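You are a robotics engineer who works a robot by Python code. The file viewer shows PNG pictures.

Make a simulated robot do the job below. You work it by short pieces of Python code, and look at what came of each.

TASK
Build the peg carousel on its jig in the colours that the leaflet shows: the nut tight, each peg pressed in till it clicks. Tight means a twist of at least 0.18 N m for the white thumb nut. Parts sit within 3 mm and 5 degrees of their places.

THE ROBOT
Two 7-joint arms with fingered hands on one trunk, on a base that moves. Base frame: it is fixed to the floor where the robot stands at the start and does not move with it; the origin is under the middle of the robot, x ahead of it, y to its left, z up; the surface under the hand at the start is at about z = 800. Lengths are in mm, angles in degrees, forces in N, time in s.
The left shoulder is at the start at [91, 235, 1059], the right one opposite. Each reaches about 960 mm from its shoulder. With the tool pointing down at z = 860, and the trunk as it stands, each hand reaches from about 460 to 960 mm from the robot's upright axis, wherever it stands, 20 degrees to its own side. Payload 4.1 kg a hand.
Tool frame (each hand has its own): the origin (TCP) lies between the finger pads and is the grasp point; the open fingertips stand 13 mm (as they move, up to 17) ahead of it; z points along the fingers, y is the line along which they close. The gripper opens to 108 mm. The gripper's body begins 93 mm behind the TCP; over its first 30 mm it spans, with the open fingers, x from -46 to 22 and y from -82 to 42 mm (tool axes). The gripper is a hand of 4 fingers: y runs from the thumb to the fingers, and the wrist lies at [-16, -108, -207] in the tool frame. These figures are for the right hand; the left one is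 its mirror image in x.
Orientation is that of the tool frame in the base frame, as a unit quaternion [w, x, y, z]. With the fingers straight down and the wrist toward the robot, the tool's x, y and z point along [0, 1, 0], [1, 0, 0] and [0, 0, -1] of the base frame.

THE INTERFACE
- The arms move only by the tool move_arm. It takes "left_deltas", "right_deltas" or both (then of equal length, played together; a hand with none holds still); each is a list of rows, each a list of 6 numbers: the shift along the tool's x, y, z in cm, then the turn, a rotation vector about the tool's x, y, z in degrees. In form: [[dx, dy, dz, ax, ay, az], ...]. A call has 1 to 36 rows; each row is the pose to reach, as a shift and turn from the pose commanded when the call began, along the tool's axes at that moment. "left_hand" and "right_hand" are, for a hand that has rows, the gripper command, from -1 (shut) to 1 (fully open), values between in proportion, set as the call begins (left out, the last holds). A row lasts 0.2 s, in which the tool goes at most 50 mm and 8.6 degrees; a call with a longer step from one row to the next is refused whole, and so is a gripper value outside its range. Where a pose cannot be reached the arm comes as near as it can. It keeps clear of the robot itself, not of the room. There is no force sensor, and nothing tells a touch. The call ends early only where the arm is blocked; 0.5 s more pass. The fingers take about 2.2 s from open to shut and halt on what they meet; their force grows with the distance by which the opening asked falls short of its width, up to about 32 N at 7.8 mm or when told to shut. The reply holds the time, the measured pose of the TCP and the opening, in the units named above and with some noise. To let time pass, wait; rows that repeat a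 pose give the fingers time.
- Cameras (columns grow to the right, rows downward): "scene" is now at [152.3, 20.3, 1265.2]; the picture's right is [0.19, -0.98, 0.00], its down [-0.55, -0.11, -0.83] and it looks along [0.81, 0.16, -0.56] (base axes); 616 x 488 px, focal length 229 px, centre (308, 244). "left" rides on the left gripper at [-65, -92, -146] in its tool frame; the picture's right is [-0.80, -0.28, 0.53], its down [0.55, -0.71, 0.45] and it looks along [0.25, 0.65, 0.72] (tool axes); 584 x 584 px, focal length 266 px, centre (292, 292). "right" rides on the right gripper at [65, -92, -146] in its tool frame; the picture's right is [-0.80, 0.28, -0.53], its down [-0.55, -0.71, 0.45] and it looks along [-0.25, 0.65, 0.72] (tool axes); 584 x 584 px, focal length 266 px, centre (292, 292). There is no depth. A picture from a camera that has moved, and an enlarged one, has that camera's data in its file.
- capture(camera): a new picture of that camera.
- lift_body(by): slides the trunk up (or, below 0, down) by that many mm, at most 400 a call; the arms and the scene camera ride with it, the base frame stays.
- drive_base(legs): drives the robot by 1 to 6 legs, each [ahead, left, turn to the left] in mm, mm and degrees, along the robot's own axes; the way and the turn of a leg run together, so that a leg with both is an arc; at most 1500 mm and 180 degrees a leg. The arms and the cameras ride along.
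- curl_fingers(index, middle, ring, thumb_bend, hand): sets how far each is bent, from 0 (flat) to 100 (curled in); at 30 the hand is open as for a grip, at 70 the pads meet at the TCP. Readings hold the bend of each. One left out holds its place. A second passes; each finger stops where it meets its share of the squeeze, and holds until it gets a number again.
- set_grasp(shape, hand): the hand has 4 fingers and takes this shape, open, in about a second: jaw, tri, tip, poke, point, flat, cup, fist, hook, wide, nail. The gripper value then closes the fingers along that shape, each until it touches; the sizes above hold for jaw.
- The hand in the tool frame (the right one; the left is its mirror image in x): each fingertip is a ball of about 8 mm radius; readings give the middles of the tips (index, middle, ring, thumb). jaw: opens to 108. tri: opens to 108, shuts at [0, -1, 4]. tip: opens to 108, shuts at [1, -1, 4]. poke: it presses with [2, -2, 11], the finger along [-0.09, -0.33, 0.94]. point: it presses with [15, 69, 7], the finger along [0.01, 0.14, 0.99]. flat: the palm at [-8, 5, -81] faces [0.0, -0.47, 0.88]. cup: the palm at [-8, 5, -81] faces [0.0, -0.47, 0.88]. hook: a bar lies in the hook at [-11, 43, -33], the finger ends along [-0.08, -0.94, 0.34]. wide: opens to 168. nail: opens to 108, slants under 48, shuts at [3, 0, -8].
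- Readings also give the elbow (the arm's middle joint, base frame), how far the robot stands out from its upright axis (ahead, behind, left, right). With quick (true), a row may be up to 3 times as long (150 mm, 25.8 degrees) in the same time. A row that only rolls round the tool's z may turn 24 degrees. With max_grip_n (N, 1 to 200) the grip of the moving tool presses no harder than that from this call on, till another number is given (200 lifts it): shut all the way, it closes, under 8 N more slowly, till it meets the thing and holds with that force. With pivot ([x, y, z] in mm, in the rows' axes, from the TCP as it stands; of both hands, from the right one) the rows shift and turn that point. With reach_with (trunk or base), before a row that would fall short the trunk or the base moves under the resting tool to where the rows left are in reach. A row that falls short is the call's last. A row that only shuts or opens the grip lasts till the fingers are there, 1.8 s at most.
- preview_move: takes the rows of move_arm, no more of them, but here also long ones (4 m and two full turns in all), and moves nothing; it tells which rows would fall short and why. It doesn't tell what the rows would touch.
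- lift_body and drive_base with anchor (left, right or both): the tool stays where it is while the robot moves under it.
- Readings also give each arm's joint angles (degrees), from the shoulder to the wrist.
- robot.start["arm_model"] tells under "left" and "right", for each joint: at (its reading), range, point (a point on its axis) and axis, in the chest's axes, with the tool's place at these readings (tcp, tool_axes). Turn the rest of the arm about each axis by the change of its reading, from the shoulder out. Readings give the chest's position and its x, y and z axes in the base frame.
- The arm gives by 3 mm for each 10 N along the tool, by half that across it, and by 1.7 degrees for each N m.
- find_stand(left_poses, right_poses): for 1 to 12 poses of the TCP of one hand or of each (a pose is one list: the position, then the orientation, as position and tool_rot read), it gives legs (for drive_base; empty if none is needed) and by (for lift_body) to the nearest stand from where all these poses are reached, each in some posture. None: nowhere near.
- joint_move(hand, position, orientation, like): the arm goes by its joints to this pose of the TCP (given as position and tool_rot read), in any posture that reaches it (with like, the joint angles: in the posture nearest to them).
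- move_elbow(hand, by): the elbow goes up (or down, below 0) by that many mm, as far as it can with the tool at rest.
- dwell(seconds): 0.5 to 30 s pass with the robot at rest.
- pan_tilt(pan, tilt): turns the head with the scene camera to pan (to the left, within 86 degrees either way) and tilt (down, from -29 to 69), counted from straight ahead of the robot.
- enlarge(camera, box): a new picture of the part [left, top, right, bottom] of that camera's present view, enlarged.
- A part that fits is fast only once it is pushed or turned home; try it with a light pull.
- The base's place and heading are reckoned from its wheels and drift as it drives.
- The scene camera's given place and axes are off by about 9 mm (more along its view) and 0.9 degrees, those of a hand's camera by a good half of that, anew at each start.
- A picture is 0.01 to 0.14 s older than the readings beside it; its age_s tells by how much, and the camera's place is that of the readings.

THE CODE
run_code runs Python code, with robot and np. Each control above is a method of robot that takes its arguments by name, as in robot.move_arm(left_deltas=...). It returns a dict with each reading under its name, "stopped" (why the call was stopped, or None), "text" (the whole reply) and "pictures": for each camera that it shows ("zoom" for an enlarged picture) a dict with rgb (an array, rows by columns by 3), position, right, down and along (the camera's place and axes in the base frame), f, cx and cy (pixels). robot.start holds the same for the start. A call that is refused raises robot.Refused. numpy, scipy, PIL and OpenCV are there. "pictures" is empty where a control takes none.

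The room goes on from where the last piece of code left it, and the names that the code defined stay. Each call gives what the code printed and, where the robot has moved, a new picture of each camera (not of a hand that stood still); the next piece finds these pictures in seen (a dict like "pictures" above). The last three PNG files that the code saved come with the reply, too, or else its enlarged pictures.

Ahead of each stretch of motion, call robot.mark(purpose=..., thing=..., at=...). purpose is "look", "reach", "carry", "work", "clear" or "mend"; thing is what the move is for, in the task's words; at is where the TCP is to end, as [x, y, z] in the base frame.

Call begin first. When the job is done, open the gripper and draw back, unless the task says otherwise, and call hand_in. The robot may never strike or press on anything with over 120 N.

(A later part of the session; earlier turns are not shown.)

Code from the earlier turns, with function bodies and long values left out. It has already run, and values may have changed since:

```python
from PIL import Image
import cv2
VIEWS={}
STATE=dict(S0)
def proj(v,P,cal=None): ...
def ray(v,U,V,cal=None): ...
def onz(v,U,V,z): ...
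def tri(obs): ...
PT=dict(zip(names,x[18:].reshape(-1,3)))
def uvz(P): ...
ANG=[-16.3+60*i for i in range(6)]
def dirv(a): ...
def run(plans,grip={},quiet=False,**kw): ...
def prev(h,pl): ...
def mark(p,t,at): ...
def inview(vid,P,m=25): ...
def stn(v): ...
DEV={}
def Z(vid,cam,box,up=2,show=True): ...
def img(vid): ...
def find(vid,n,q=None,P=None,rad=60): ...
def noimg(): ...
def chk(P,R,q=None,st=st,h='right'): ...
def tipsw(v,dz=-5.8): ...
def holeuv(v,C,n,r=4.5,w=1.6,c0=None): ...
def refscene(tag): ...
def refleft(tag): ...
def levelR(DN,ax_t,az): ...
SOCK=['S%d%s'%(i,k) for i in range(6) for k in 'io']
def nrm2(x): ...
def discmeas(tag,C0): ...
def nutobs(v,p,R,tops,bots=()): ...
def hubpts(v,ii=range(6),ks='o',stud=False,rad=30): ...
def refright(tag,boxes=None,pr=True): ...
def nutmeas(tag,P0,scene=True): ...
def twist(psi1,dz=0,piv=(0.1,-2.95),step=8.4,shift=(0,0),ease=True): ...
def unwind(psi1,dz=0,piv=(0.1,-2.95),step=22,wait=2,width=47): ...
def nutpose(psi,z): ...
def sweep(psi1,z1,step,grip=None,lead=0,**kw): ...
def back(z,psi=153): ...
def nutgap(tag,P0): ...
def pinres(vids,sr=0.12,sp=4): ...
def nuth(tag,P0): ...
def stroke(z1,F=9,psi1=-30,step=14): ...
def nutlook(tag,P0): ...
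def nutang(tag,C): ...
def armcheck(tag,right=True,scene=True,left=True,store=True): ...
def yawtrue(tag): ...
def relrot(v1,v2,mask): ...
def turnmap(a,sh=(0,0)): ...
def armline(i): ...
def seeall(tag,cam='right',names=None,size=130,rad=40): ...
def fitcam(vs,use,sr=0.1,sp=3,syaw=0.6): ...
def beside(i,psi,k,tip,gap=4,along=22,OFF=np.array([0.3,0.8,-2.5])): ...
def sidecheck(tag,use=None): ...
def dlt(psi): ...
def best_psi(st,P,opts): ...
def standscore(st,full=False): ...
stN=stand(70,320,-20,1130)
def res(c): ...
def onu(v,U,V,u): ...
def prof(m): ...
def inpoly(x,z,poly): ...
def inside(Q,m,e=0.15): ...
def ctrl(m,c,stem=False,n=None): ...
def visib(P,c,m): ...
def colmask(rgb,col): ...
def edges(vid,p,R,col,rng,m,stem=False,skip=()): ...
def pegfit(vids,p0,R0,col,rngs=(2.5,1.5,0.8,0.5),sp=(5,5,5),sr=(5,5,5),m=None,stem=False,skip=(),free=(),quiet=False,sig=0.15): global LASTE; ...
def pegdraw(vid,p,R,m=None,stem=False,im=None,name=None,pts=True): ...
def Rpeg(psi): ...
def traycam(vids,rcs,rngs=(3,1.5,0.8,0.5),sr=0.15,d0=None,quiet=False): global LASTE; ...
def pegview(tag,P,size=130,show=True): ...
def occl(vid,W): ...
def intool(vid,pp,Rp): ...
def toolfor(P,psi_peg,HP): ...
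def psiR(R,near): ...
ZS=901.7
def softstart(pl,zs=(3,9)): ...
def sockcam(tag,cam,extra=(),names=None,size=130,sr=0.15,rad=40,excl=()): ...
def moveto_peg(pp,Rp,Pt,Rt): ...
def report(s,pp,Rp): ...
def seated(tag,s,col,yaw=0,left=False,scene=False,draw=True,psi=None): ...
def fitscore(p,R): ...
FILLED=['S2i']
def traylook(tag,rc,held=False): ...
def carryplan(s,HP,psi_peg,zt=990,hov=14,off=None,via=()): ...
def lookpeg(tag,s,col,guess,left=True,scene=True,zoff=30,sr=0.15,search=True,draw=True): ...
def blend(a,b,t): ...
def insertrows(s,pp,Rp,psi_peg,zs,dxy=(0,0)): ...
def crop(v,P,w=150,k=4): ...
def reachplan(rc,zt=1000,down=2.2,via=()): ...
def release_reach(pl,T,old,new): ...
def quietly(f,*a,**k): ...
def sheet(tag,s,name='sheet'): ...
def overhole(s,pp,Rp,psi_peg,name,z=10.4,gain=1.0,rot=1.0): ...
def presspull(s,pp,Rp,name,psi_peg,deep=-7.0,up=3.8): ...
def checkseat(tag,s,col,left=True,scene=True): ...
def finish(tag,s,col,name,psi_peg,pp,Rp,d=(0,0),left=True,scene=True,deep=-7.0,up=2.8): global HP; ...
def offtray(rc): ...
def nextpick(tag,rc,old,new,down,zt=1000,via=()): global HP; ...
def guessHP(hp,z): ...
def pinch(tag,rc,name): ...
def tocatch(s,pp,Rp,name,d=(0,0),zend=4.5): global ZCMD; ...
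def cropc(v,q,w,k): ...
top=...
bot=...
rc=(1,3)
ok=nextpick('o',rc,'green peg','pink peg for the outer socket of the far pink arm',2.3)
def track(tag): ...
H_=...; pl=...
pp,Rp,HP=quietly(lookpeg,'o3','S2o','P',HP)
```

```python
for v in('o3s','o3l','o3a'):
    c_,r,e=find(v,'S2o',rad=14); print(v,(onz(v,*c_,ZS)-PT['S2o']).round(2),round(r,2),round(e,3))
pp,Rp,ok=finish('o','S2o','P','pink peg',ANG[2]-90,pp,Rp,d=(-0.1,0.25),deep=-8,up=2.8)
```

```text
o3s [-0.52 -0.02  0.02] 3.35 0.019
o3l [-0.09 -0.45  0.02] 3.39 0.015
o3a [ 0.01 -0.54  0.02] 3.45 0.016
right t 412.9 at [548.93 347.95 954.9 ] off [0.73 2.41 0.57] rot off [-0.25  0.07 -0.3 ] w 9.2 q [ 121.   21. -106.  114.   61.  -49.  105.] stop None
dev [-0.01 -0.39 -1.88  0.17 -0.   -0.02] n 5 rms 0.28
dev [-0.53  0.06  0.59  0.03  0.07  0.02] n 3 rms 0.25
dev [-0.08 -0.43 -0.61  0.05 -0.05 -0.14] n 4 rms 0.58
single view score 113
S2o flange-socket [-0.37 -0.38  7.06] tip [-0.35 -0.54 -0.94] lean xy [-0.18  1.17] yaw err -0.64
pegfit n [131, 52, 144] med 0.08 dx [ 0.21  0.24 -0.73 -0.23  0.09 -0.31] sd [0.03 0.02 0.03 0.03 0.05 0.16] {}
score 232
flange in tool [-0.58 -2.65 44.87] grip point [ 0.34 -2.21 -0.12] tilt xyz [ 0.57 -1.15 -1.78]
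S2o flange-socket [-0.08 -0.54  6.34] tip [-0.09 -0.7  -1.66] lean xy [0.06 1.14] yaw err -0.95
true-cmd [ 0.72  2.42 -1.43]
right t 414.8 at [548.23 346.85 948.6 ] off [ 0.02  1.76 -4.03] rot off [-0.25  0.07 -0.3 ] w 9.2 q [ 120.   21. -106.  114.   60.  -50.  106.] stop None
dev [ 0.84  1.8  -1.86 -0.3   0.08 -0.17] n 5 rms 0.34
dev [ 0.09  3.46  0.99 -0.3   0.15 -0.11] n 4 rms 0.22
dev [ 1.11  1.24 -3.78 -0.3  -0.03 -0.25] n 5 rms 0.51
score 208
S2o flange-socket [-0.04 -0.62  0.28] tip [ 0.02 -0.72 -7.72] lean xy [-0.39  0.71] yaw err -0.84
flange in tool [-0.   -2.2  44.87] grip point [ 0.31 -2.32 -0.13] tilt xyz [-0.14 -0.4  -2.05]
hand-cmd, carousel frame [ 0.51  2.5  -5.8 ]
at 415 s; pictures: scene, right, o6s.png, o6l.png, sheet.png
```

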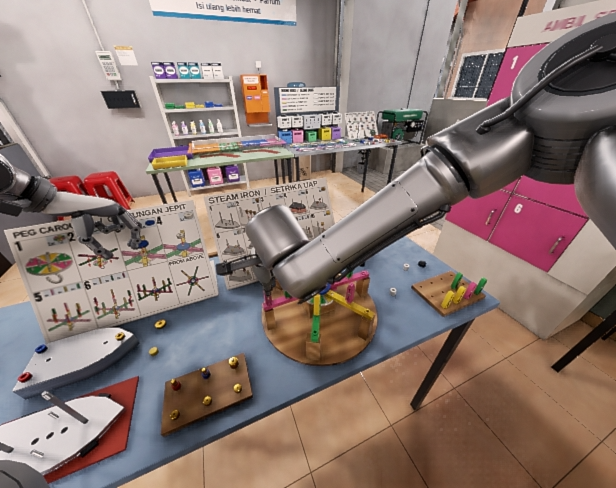

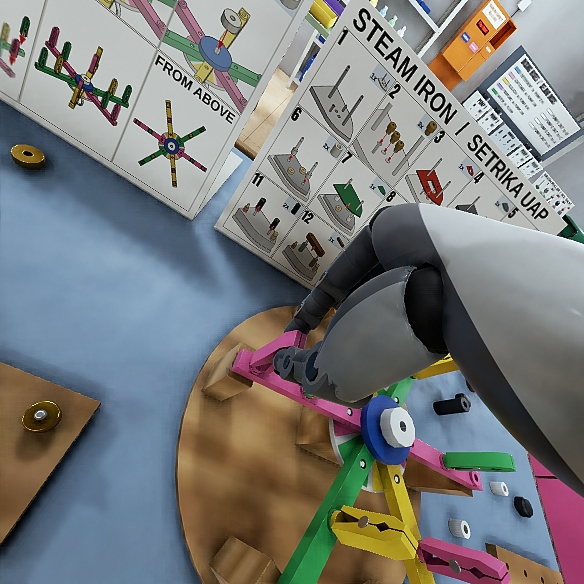

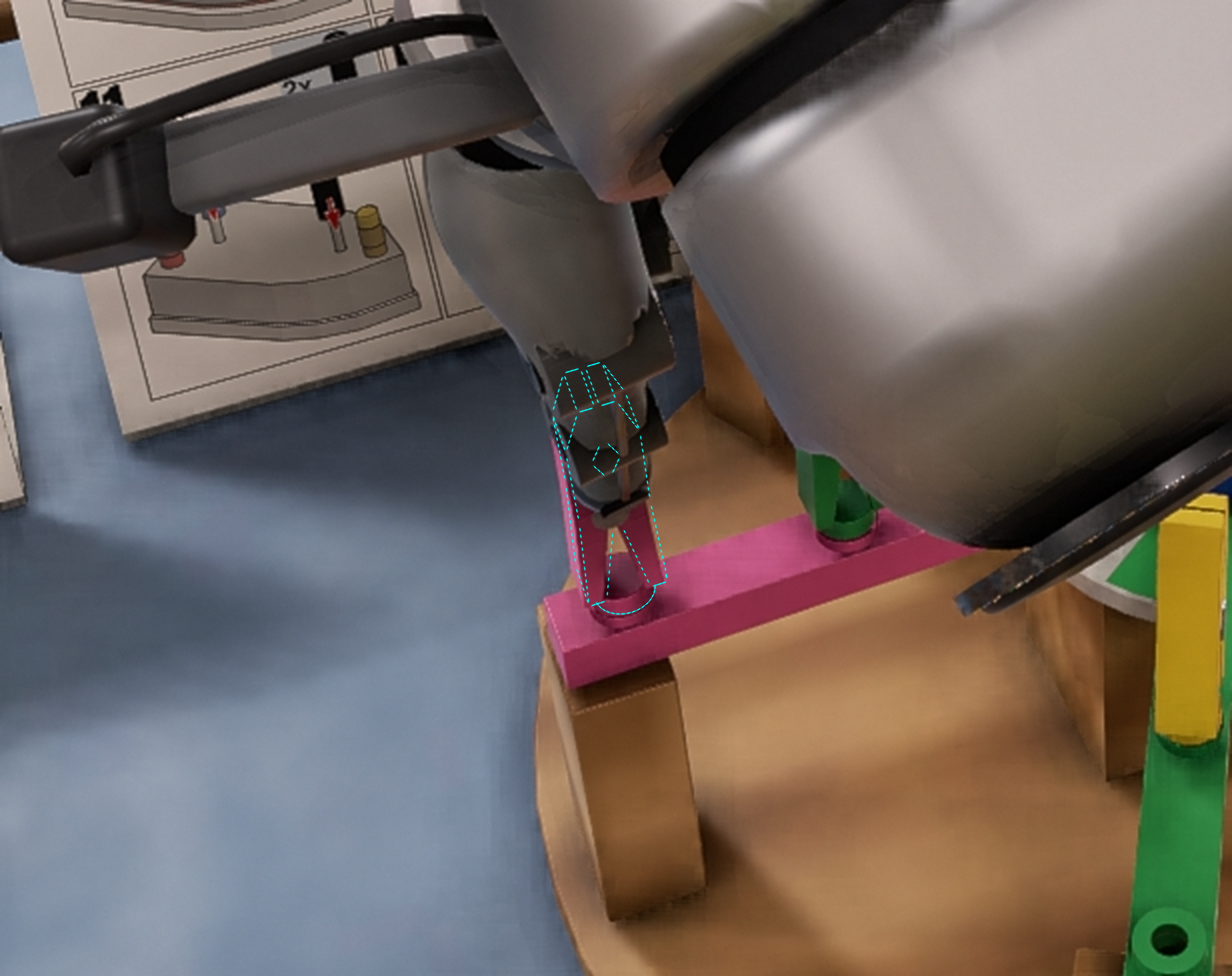

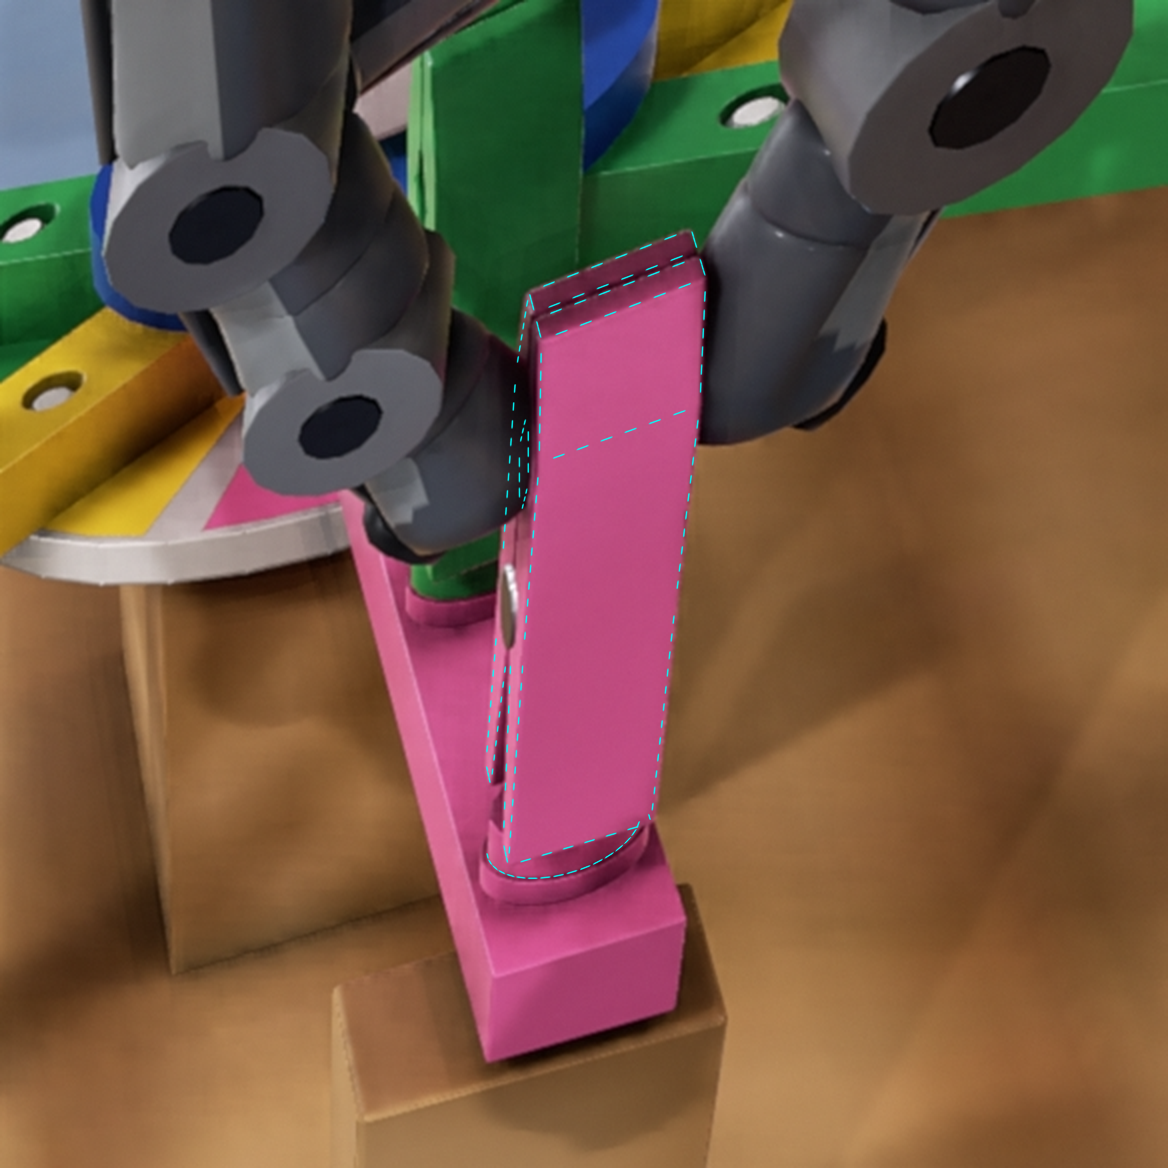

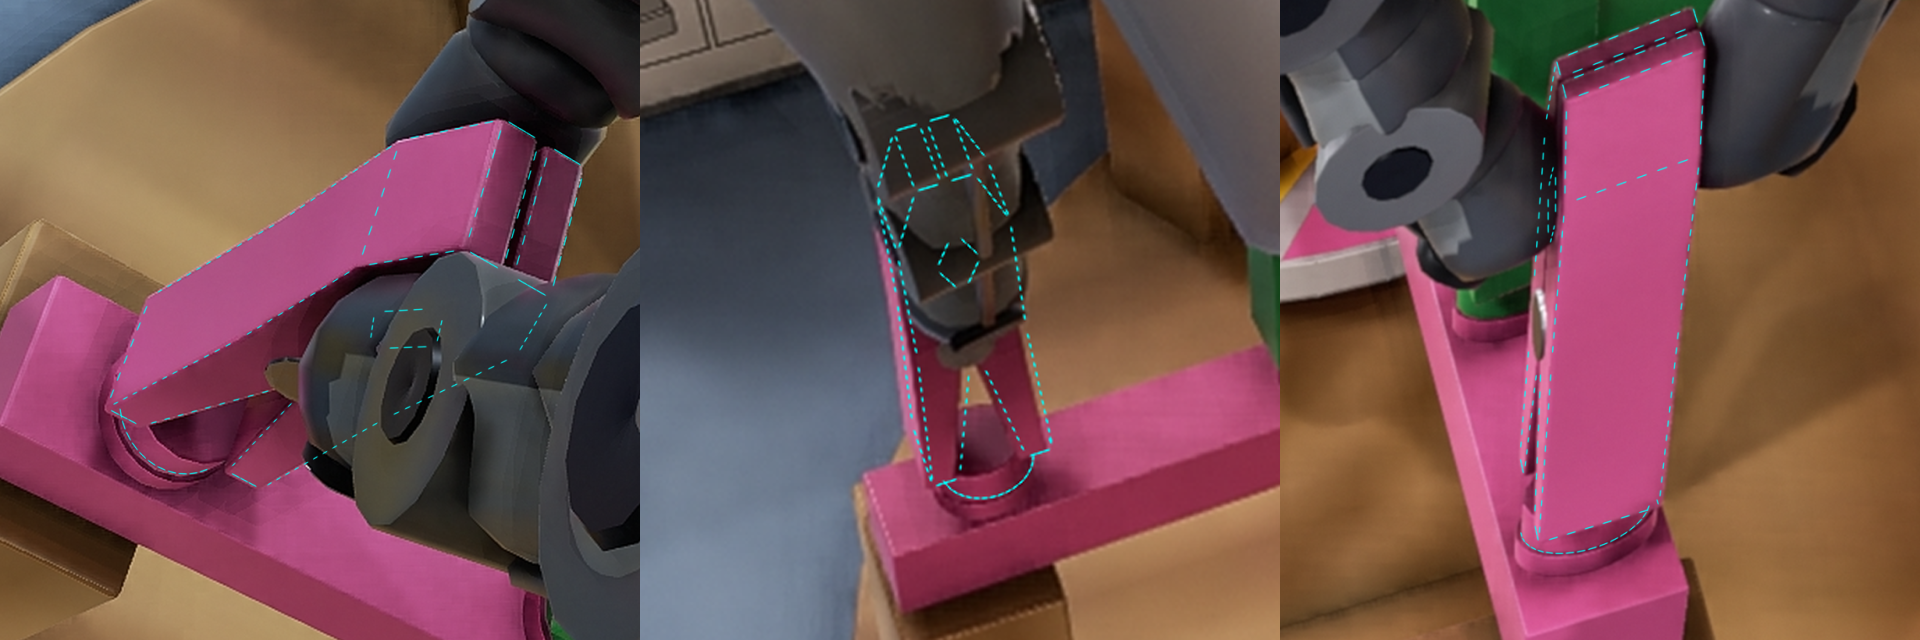

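```python
FILLED.append('S2o'); rc=(2,0)
def offtray(rc): return np.array([-2.0,0.9-0.45*rc[1],-1.8])
ok=nextpick('q',rc,'pink peg','yellow peg for the outer socket of the far yellow arm',1.8,zt=1005)
track('q2S')
if ok:
    pl,H_=carryplan('S1o',HP,ANG[1]-90,zt=1030,hov=12.5,off=(0.2,1.5,-2.7)); print(np.array([p for p,R in pl[0]]).round(0).T); prev('right',pl)
    chk(H_,pl[0][-1][1],q=np.array(STATE['right_joint angles']),st=stN)
Z('q2c','scene',[255,160,405,280]);
```

```text
24 every row is in reach
right t 420.2 at [ 522.14 -142.69  865.2 ] off [-1.35  0.31 -1.  ] rot off [-0.25  0.05 -0.02] w 21.9 q [  97.   73. -119.  114.   61.  -21.   47.] stop None
[[0.7, 17.9, 3.8], [-9.1, -4.0, -50.8], [-27.3, -7.7, -60.0], [-1.2, -19.6, 3.3]]
traycam dev [-0.21  1.02 -0.14 -0.06 -0.11 -0.01] n [142, 105, 164] med 0.07
true-cmd [-1.3   1.16 -0.9 ]
score 131 peg moved [ 0.08 -0.03 -0.09]
flange in tool [ 0.41 -2.46 45.19] grip point [ 0.2  -2.44  0.19] tilt xyz [ 0.03  0.27 -0.15]
right t 421.7 at [ 521.94 -143.09  865.1 ] off [-1.55 -0.09 -1.1 ] rot off [-0.25  0.05 -0.02] w 7.5 q [  97.   73. -119.  114.   61.  -21.   47.] stop None
[[1.4, 10.4, 4.1], [-8.8, -3.9, -57.1], [-27.5, -8.0, -66.0], [0.1, -12.0, 2.3]] [68.0, 96.0, 99.0, 66.0]
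traycam dev [-0.18  1.28 -0.05 -0.05 -0.08 -0.1 ] n [35, 155, 169] med 0.06
true-cmd [-1.59  0.86 -0.96]
score 114 peg moved [-0.24  0.3   0.11]
flange in tool [ 1.02 -2.32 44.92] grip point [ 1.01 -1.55 -0.07] tilt xyz [ 0.99  0.03 -1.65]
[ 1.13 -2.95 44.61]
dev [-1.64  1.02 -0.47  0.05 -0.04 -0.11] n 7 rms 0.43
turned 0.11 ANG0 -15.85
[[ 523.  523.  523.  523.  523.  523.  528.  540.  554.  568.  581.  595.  608.  622.  635.  649.  662.  676.  682.  683.  683.  683.]
 [-143. -143. -143. -143. -143. -143. -131.  -95.  -57.  -19.   19.   57.   96.  134.  172.  210.  249.  285.  303.  305.  305.  305.]
 [ 869.  875.  885.  908.  941.  981. 1018. 1031. 1031. 1031. 1032. 1032. 1033. 1033. 1034. 1034. 1034. 1029. 1003.  980.  966.  962.]]
22 rows; every row is in reach
right fingertips at the last pose, as now bent (base frame): [[686.0, 301.0, 956.0], [668.0, 307.0, 1016.0], [652.0, 298.0, 1024.0], [671.0, 317.0, 957.0]]
err 0.0 marg 22 [109.  -1. -95.  66.  77. -88. 118.] elbow [422. -57.  92.]
at 422 s; pictures: scene, right, q1a.png, q2a.png, q2c.png
```

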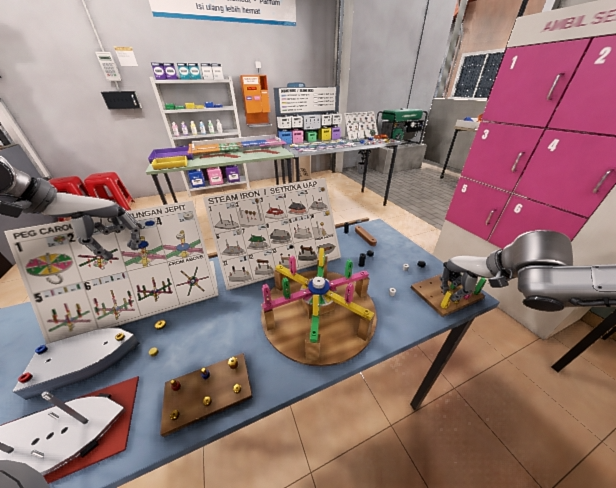

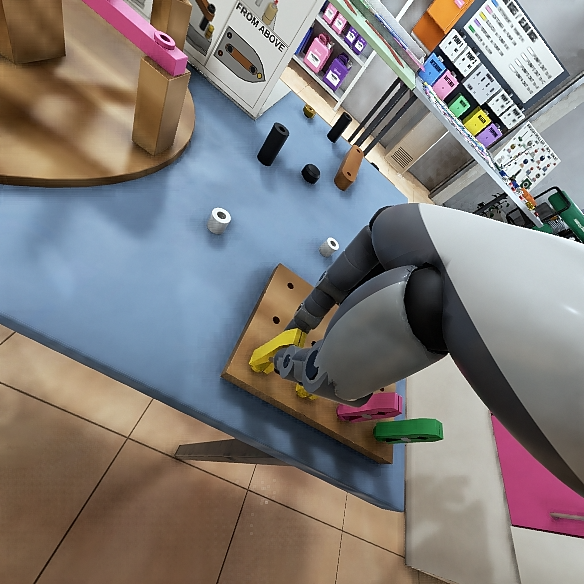

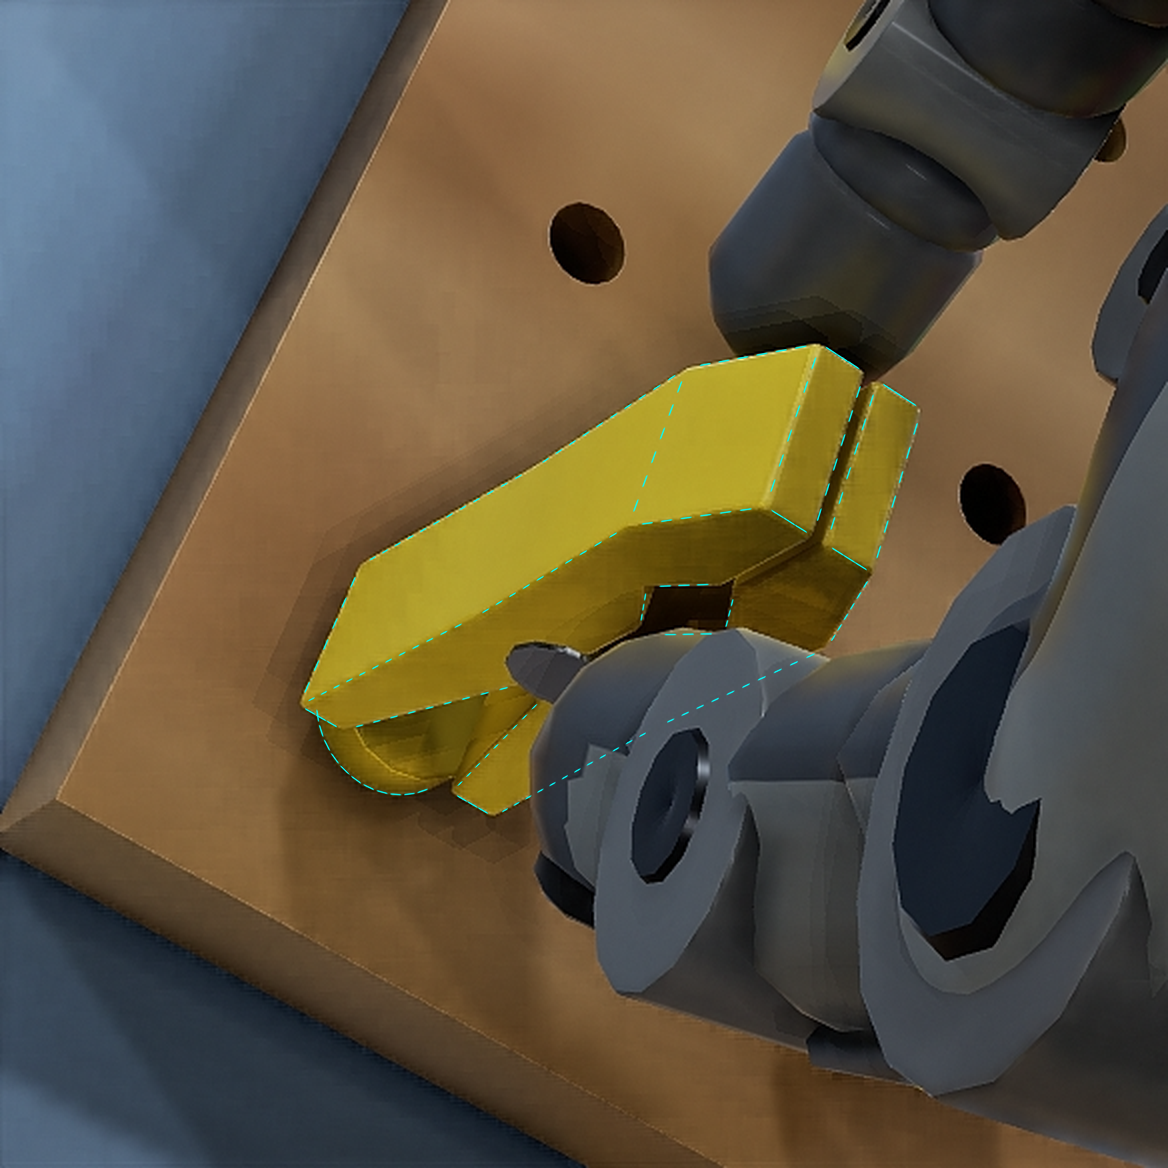

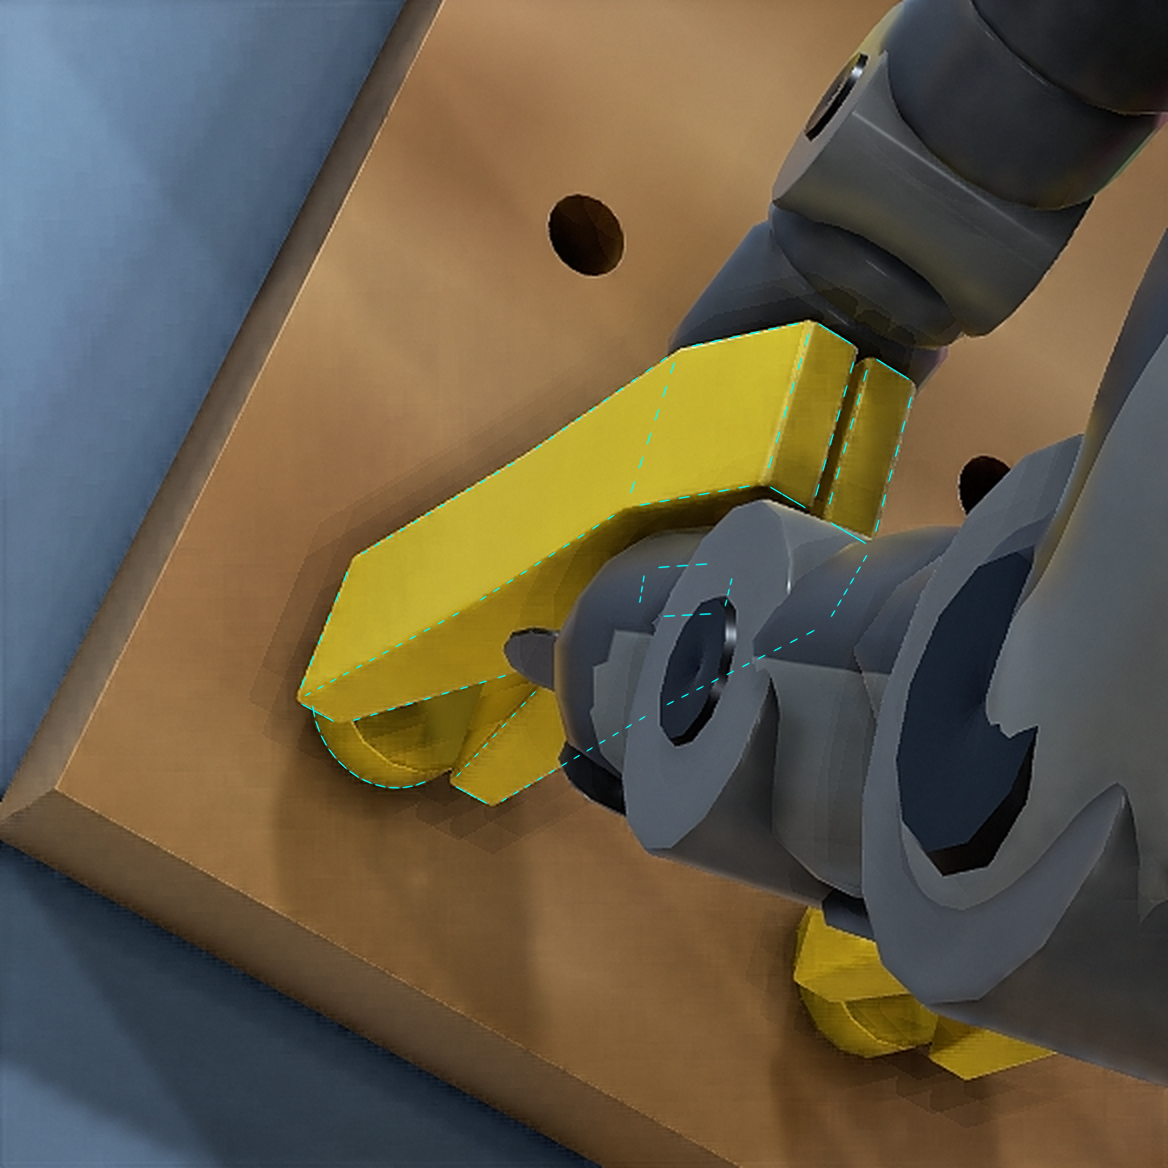

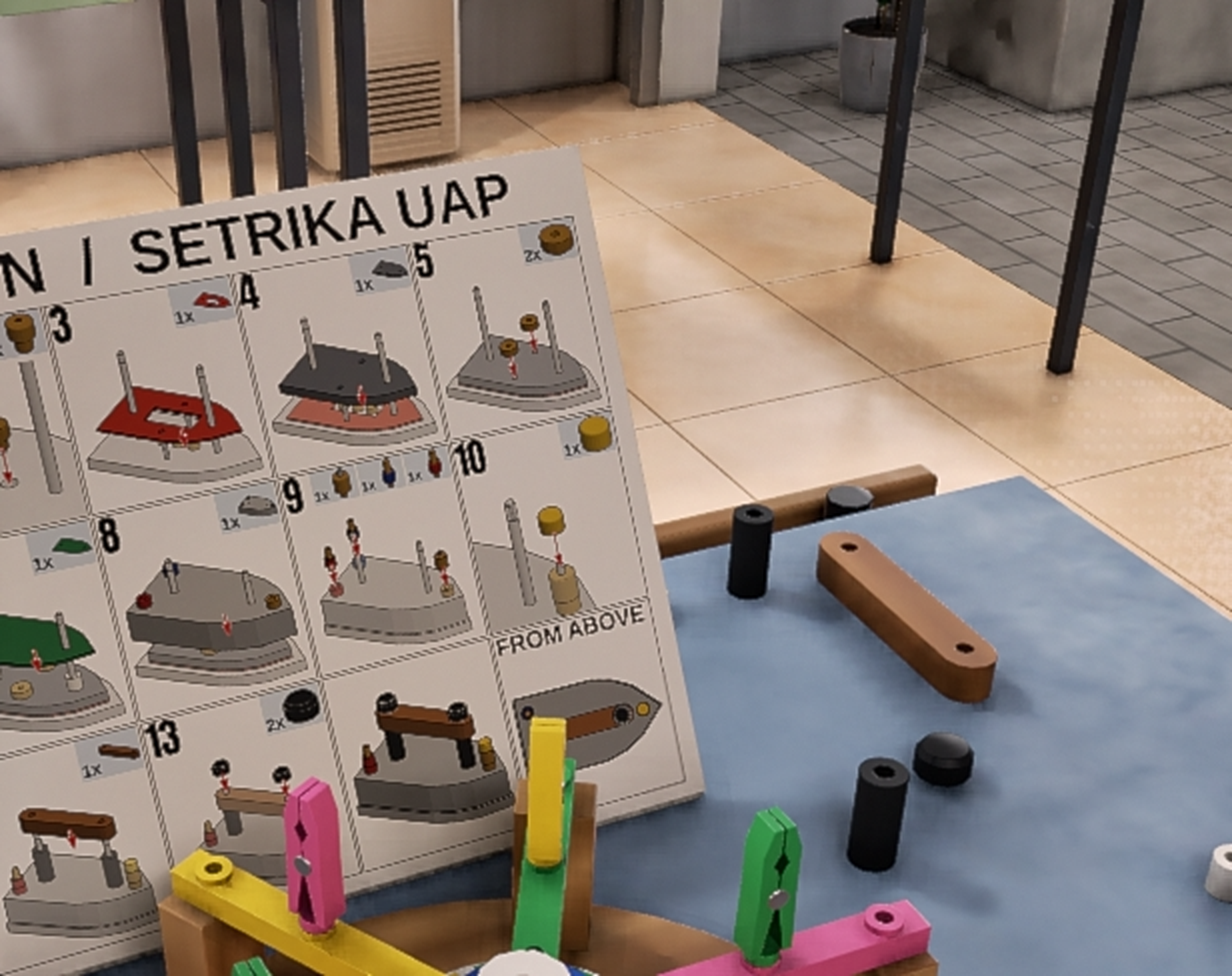

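```python
B=onz('q2c',703,797,806.7); print('bottom',uvz(B))
c,d=ray('q2c',577,146); nv=dirv(103.7); Tp=c+d*((B-c)@nv)/(d@nv); print('top',uvz(Tp))
print(proj('n3R',Tp),proj('n3R',B),proj('o3R',Tp))
ub,ut=uvz(B),uvz(Tp)
def leafgap(p,R):
    pts=[(x,y,z) for x in(-51,25) for y in(-70,50) for z in(-50,-140)]+[(x,y,z) for x in(-10,10) for y in(-30,35) for z in(10,-20)]+[(65+a,-92+b,-146+c) for a in(-25,25) for b in(-25,25) for c in(-25,25)]
    Q=np.array([uvz(p+R@np.array(q,float)) for q in pts]); return (np.interp(Q[:,2],[ub[2],ut[2],ut[2]+40],[ub[0],ut[0],ut[0]+100])-Q[:,0]).min()
print([round(leafgap(p,R)) for p,R in pl[0]])
print('S0o',leafgap(*toolfor(PT['S0o']-[0,0,2],ANG[3]-90,HP)))
```

```text
bottom [ 803.85 -114.1   806.7 ]
top [ 953.25 -114.1  1070.45]
[451.4  117.18] [311.3  297.38] [550.55 229.66]
[324, 327, 333, 346, 364, 387, 401, 387, 364, 342, 321, 300, 280, 260, 240, 220, 200, 175, 151, 136, 128, 126]
S0o 104.03305028528814
at 422 s; pictures: none, as the robot has not moved
```

```python
def sockres(tag,s):
    o=[]
    for k in 'asl':
        v=tag+k
        if v in VIEWS and inview(v,PT[s]):
            try:
                c_,r,e=find(v,s,rad=14 if k!='s' else 8); d=onz(v,*c_,ZS)-PT[s]; print(v,'socket',d[:2].round(2),round(r,2),round(e,3))
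                if e<0.025 and 3.25<r<3.6: o.append((v,*c_))
            except Exception as ex: print(v,ex)
    if len(o)>1: print('triangulated',(tri(o)-PT[s]).round(2))
mark('carry','yellow peg to the outer socket of a yellow arm',H_)
run({'right':pl})
print(STATE['right_fingertips'])
pp,Rp,HP=quietly(lookpeg,'q3','S1o','Y',HP); sockres('q3','S1o'); sheet('q3','S1o')
```

```text
right t 427.1 at [684.04 306.65 959.1 ] off [ 1.44  1.35 -2.47] rot off [-0.13  0.14 -0.25] w 7.8 q [ 121.    0. -108.   71.   93.  -76.  120.] stop None
[[2.2, 8.7, 3.5], [-8.8, -2.7, -62.9], [-27.6, -4.6, -71.5], [0.1, -12.0, 2.3]]
dev [ 0.07 -1.86 -0.07 -0.08 -0.02  0.1 ] n 5 rms 0.52
dev [-0.1  -0.94  0.93 -0.02  0.04  0.05] n 3 rms 0.19
dev [-0.92 -1.78 -1.21  0.02 -0.08 -0.02] n 4 rms 0.13
single view score 117
S1o flange-socket [ 1.51 -0.88 13.56] tip [ 1.52 -0.88  5.56] lean xy [-0.02  0.02] yaw err 2.53
pegfit n [139, 122, 138] med 0.07 dx [-0.12 -0.12  0.04 -0.03  0.01 -0.28] sd [0.04 0.05 0.06 0.08 0.05 0.15] {}
score 325
flange in tool [ 2.22 -4.13 43.78] grip point [ 1.92 -2.34 -1.18] tilt xyz [ 2.25  0.48 -4.84]
S1o flange-socket [ 1.51 -0.71 13.59] tip [ 1.51 -0.71  5.59] lean xy [-0. -0.] yaw err 2.25
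true-cmd [ 1.78 -0.68 -2.37]
q3a socket [-0.56 -0.15] 3.46 0.007
q3s socket [-0.58  0.4 ] 3.35 0.017
q3l socket [-0.3  -0.37] 3.31 0.015
triangulated [-0.64  0.23  0.37]
at 427 s; pictures: scene, right, q3s.png, q3a.png, sheet.png
```

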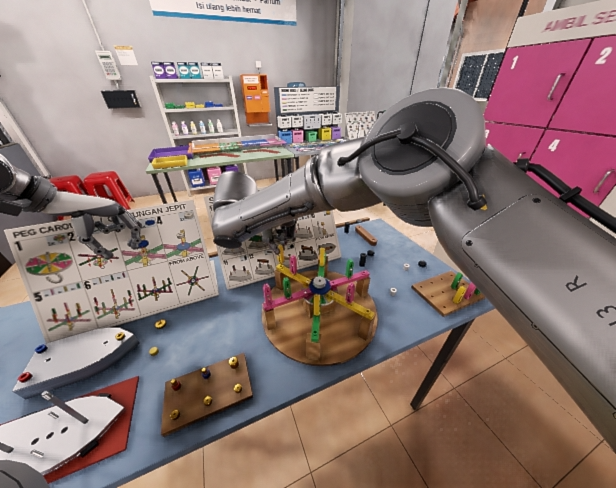

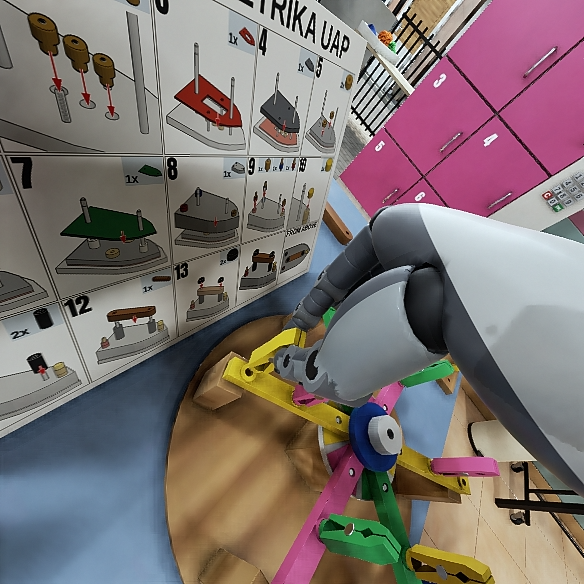

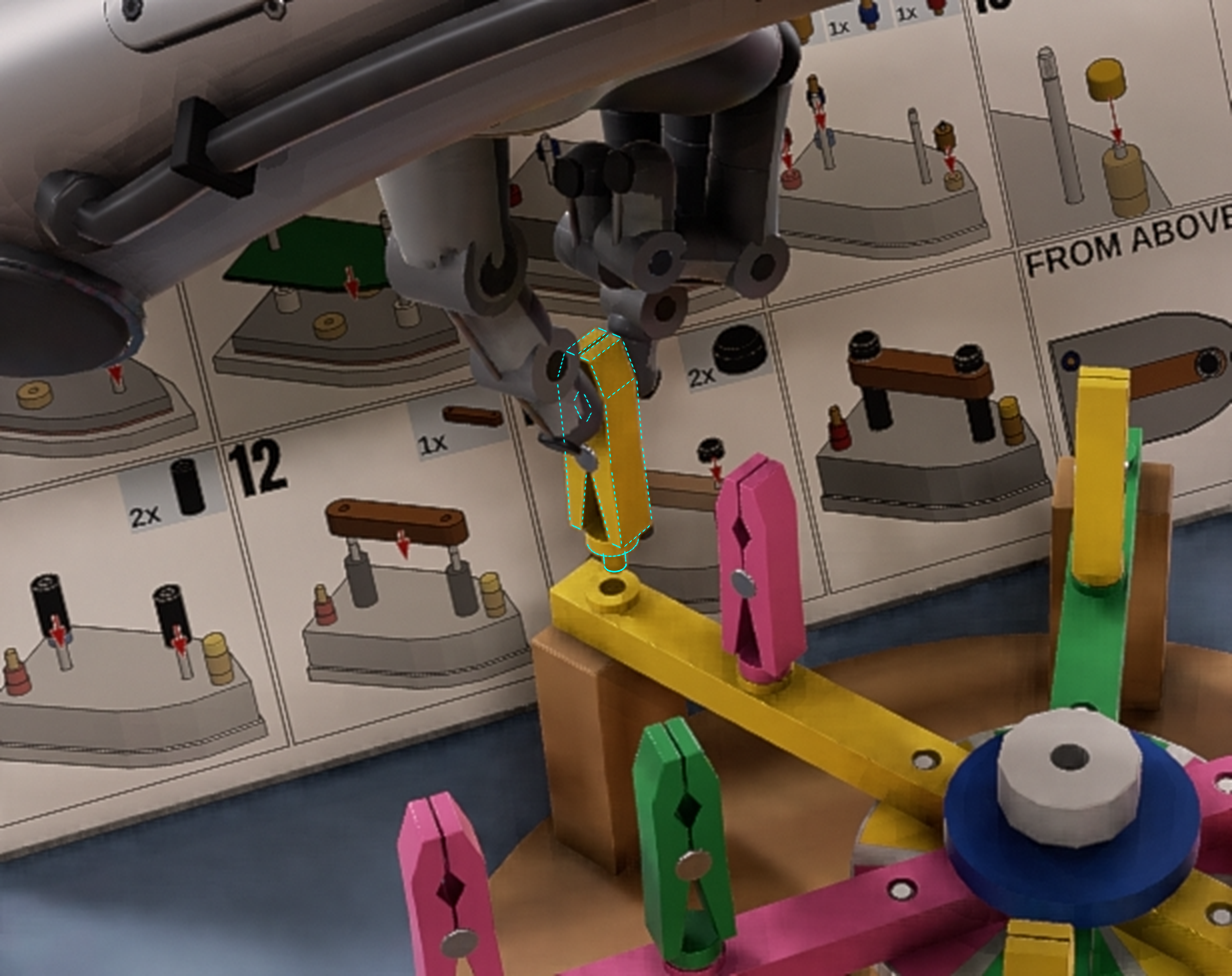

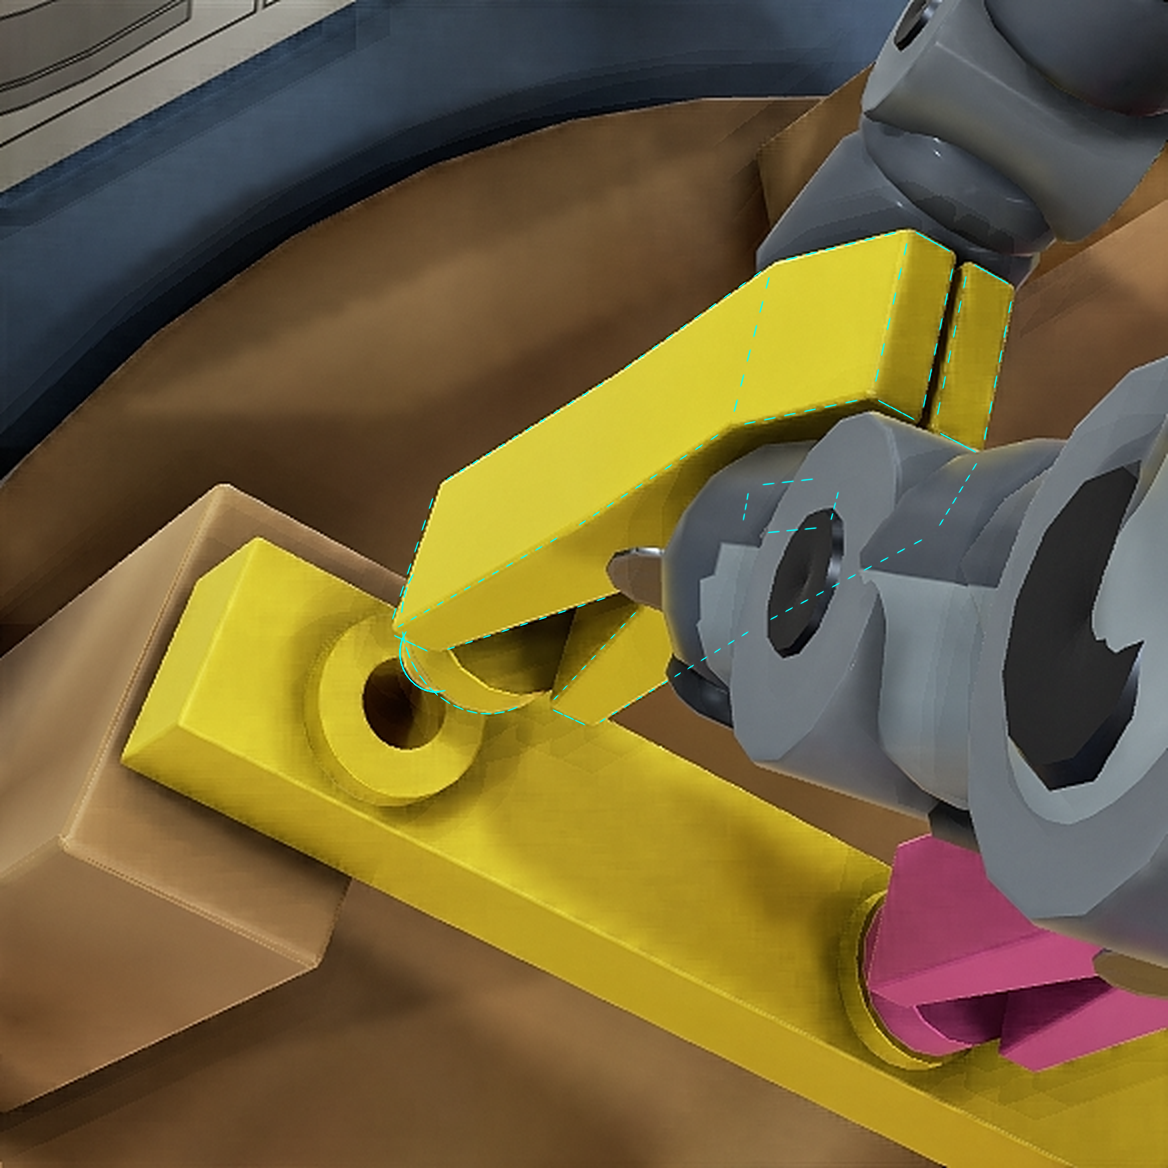

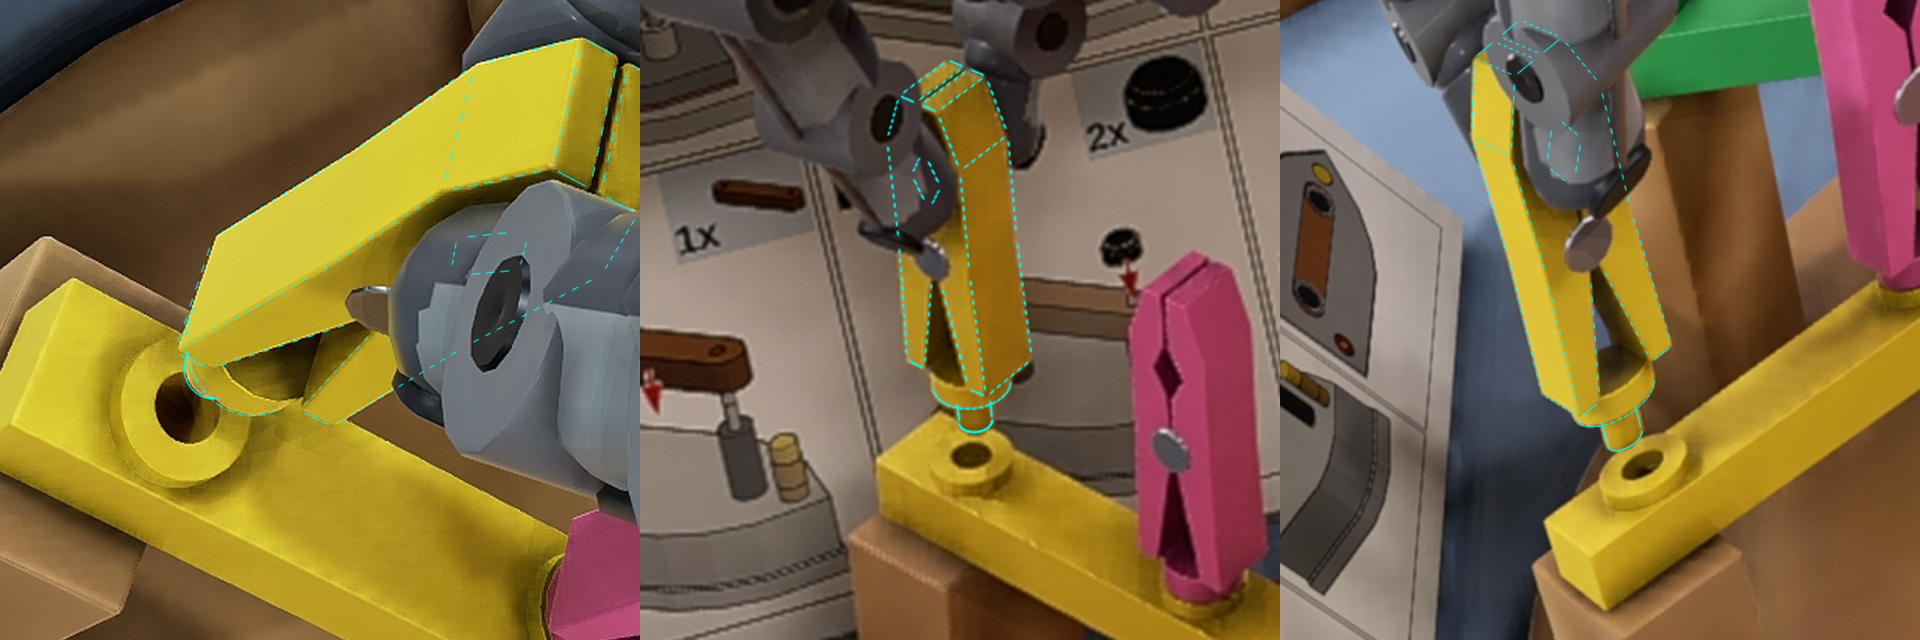

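```python
PT['S1o']=PT['S1o']+[-0.6,0.2,0]
pp,Rp,ok=finish('q','S1o','Y','yellow peg',ANG[1]-90,pp,Rp,d=(0.1,0.0),deep=-8,up=3.0)
```

```text
right t 428.5 at [681.74 307.85 952.5 ] off [1.25 1.57 0.02] rot off [-0.25  0.18  0.04] w 7.8 q [ 119.   -0. -106.   70.   92.  -80.  122.] stop None
dev [-0.67 -2.97 -0.55  0.05 -0.21 -0.14] n 5 rms 0.47
dev [-2.02  0.71  1.31 -0.01  0.02 -0.12] n 3 rms 0.08
dev [ 0.07 -1.73 -1.25  0.06 -0.2  -0.23] n 4 rms 0.23
single view score 115
S1o flange-socket [-0.2   0.17  7.29] tip [-0.08  0.22 -0.71] lean xy [-0.87 -0.39] yaw err 0.23
pegfit n [135, 100, 124] med 0.08 dx [-0.09 -0.01 -0.21 -0.12  0.13 -0.13] sd [0.04 0.05 0.06 0.08 0.06 0.17] {}
score 271
flange in tool [ 3.15 -4.32 42.96] grip point [ 2.14 -2.55 -1.99] tilt xyz [ 2.19  1.39 -4.87]
S1o flange-socket [-0.14  0.24  7.08] tip [-0.02  0.32 -0.92] lean xy [-0.87 -0.57] yaw err 0.10
true-cmd [ 0.81 -1.29 -0.6 ]
right t 430.4 at [682.24 307.15 947.9 ] off [ 1.12  0.63 -3.08] rot off [-0.29  0.29  0.04] w 7.8 q [ 119.   -1. -106.   70.   91.  -80.  122.] stop None
dev [-0.12 -1.08 -1.9  -0.1   0.08 -0.01] n 5 rms 0.56
dev [ 0.61  0.06  1.2  -0.08  0.18 -0.05] n 5 rms 0.37
dev [ 0.31 -1.24 -2.21 -0.08  0.08 -0.08] n 4 rms 0.06
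score 295
S1o flange-socket [-0.09  0.42  0.54] tip [-0.09  0.48 -7.46] lean xy [ 0.01 -0.37] yaw err 0.36
flange in tool [ 2.67 -4.11 43.81] grip point [ 1.95 -2.11 -1.14] tilt xyz [ 2.51  1.02 -5.02]
hand-cmd, carousel frame [ 0.78 -0.7  -4.79]
at 430 s; pictures: scene, right, q6s.png, q6l.png, sheet.png
```

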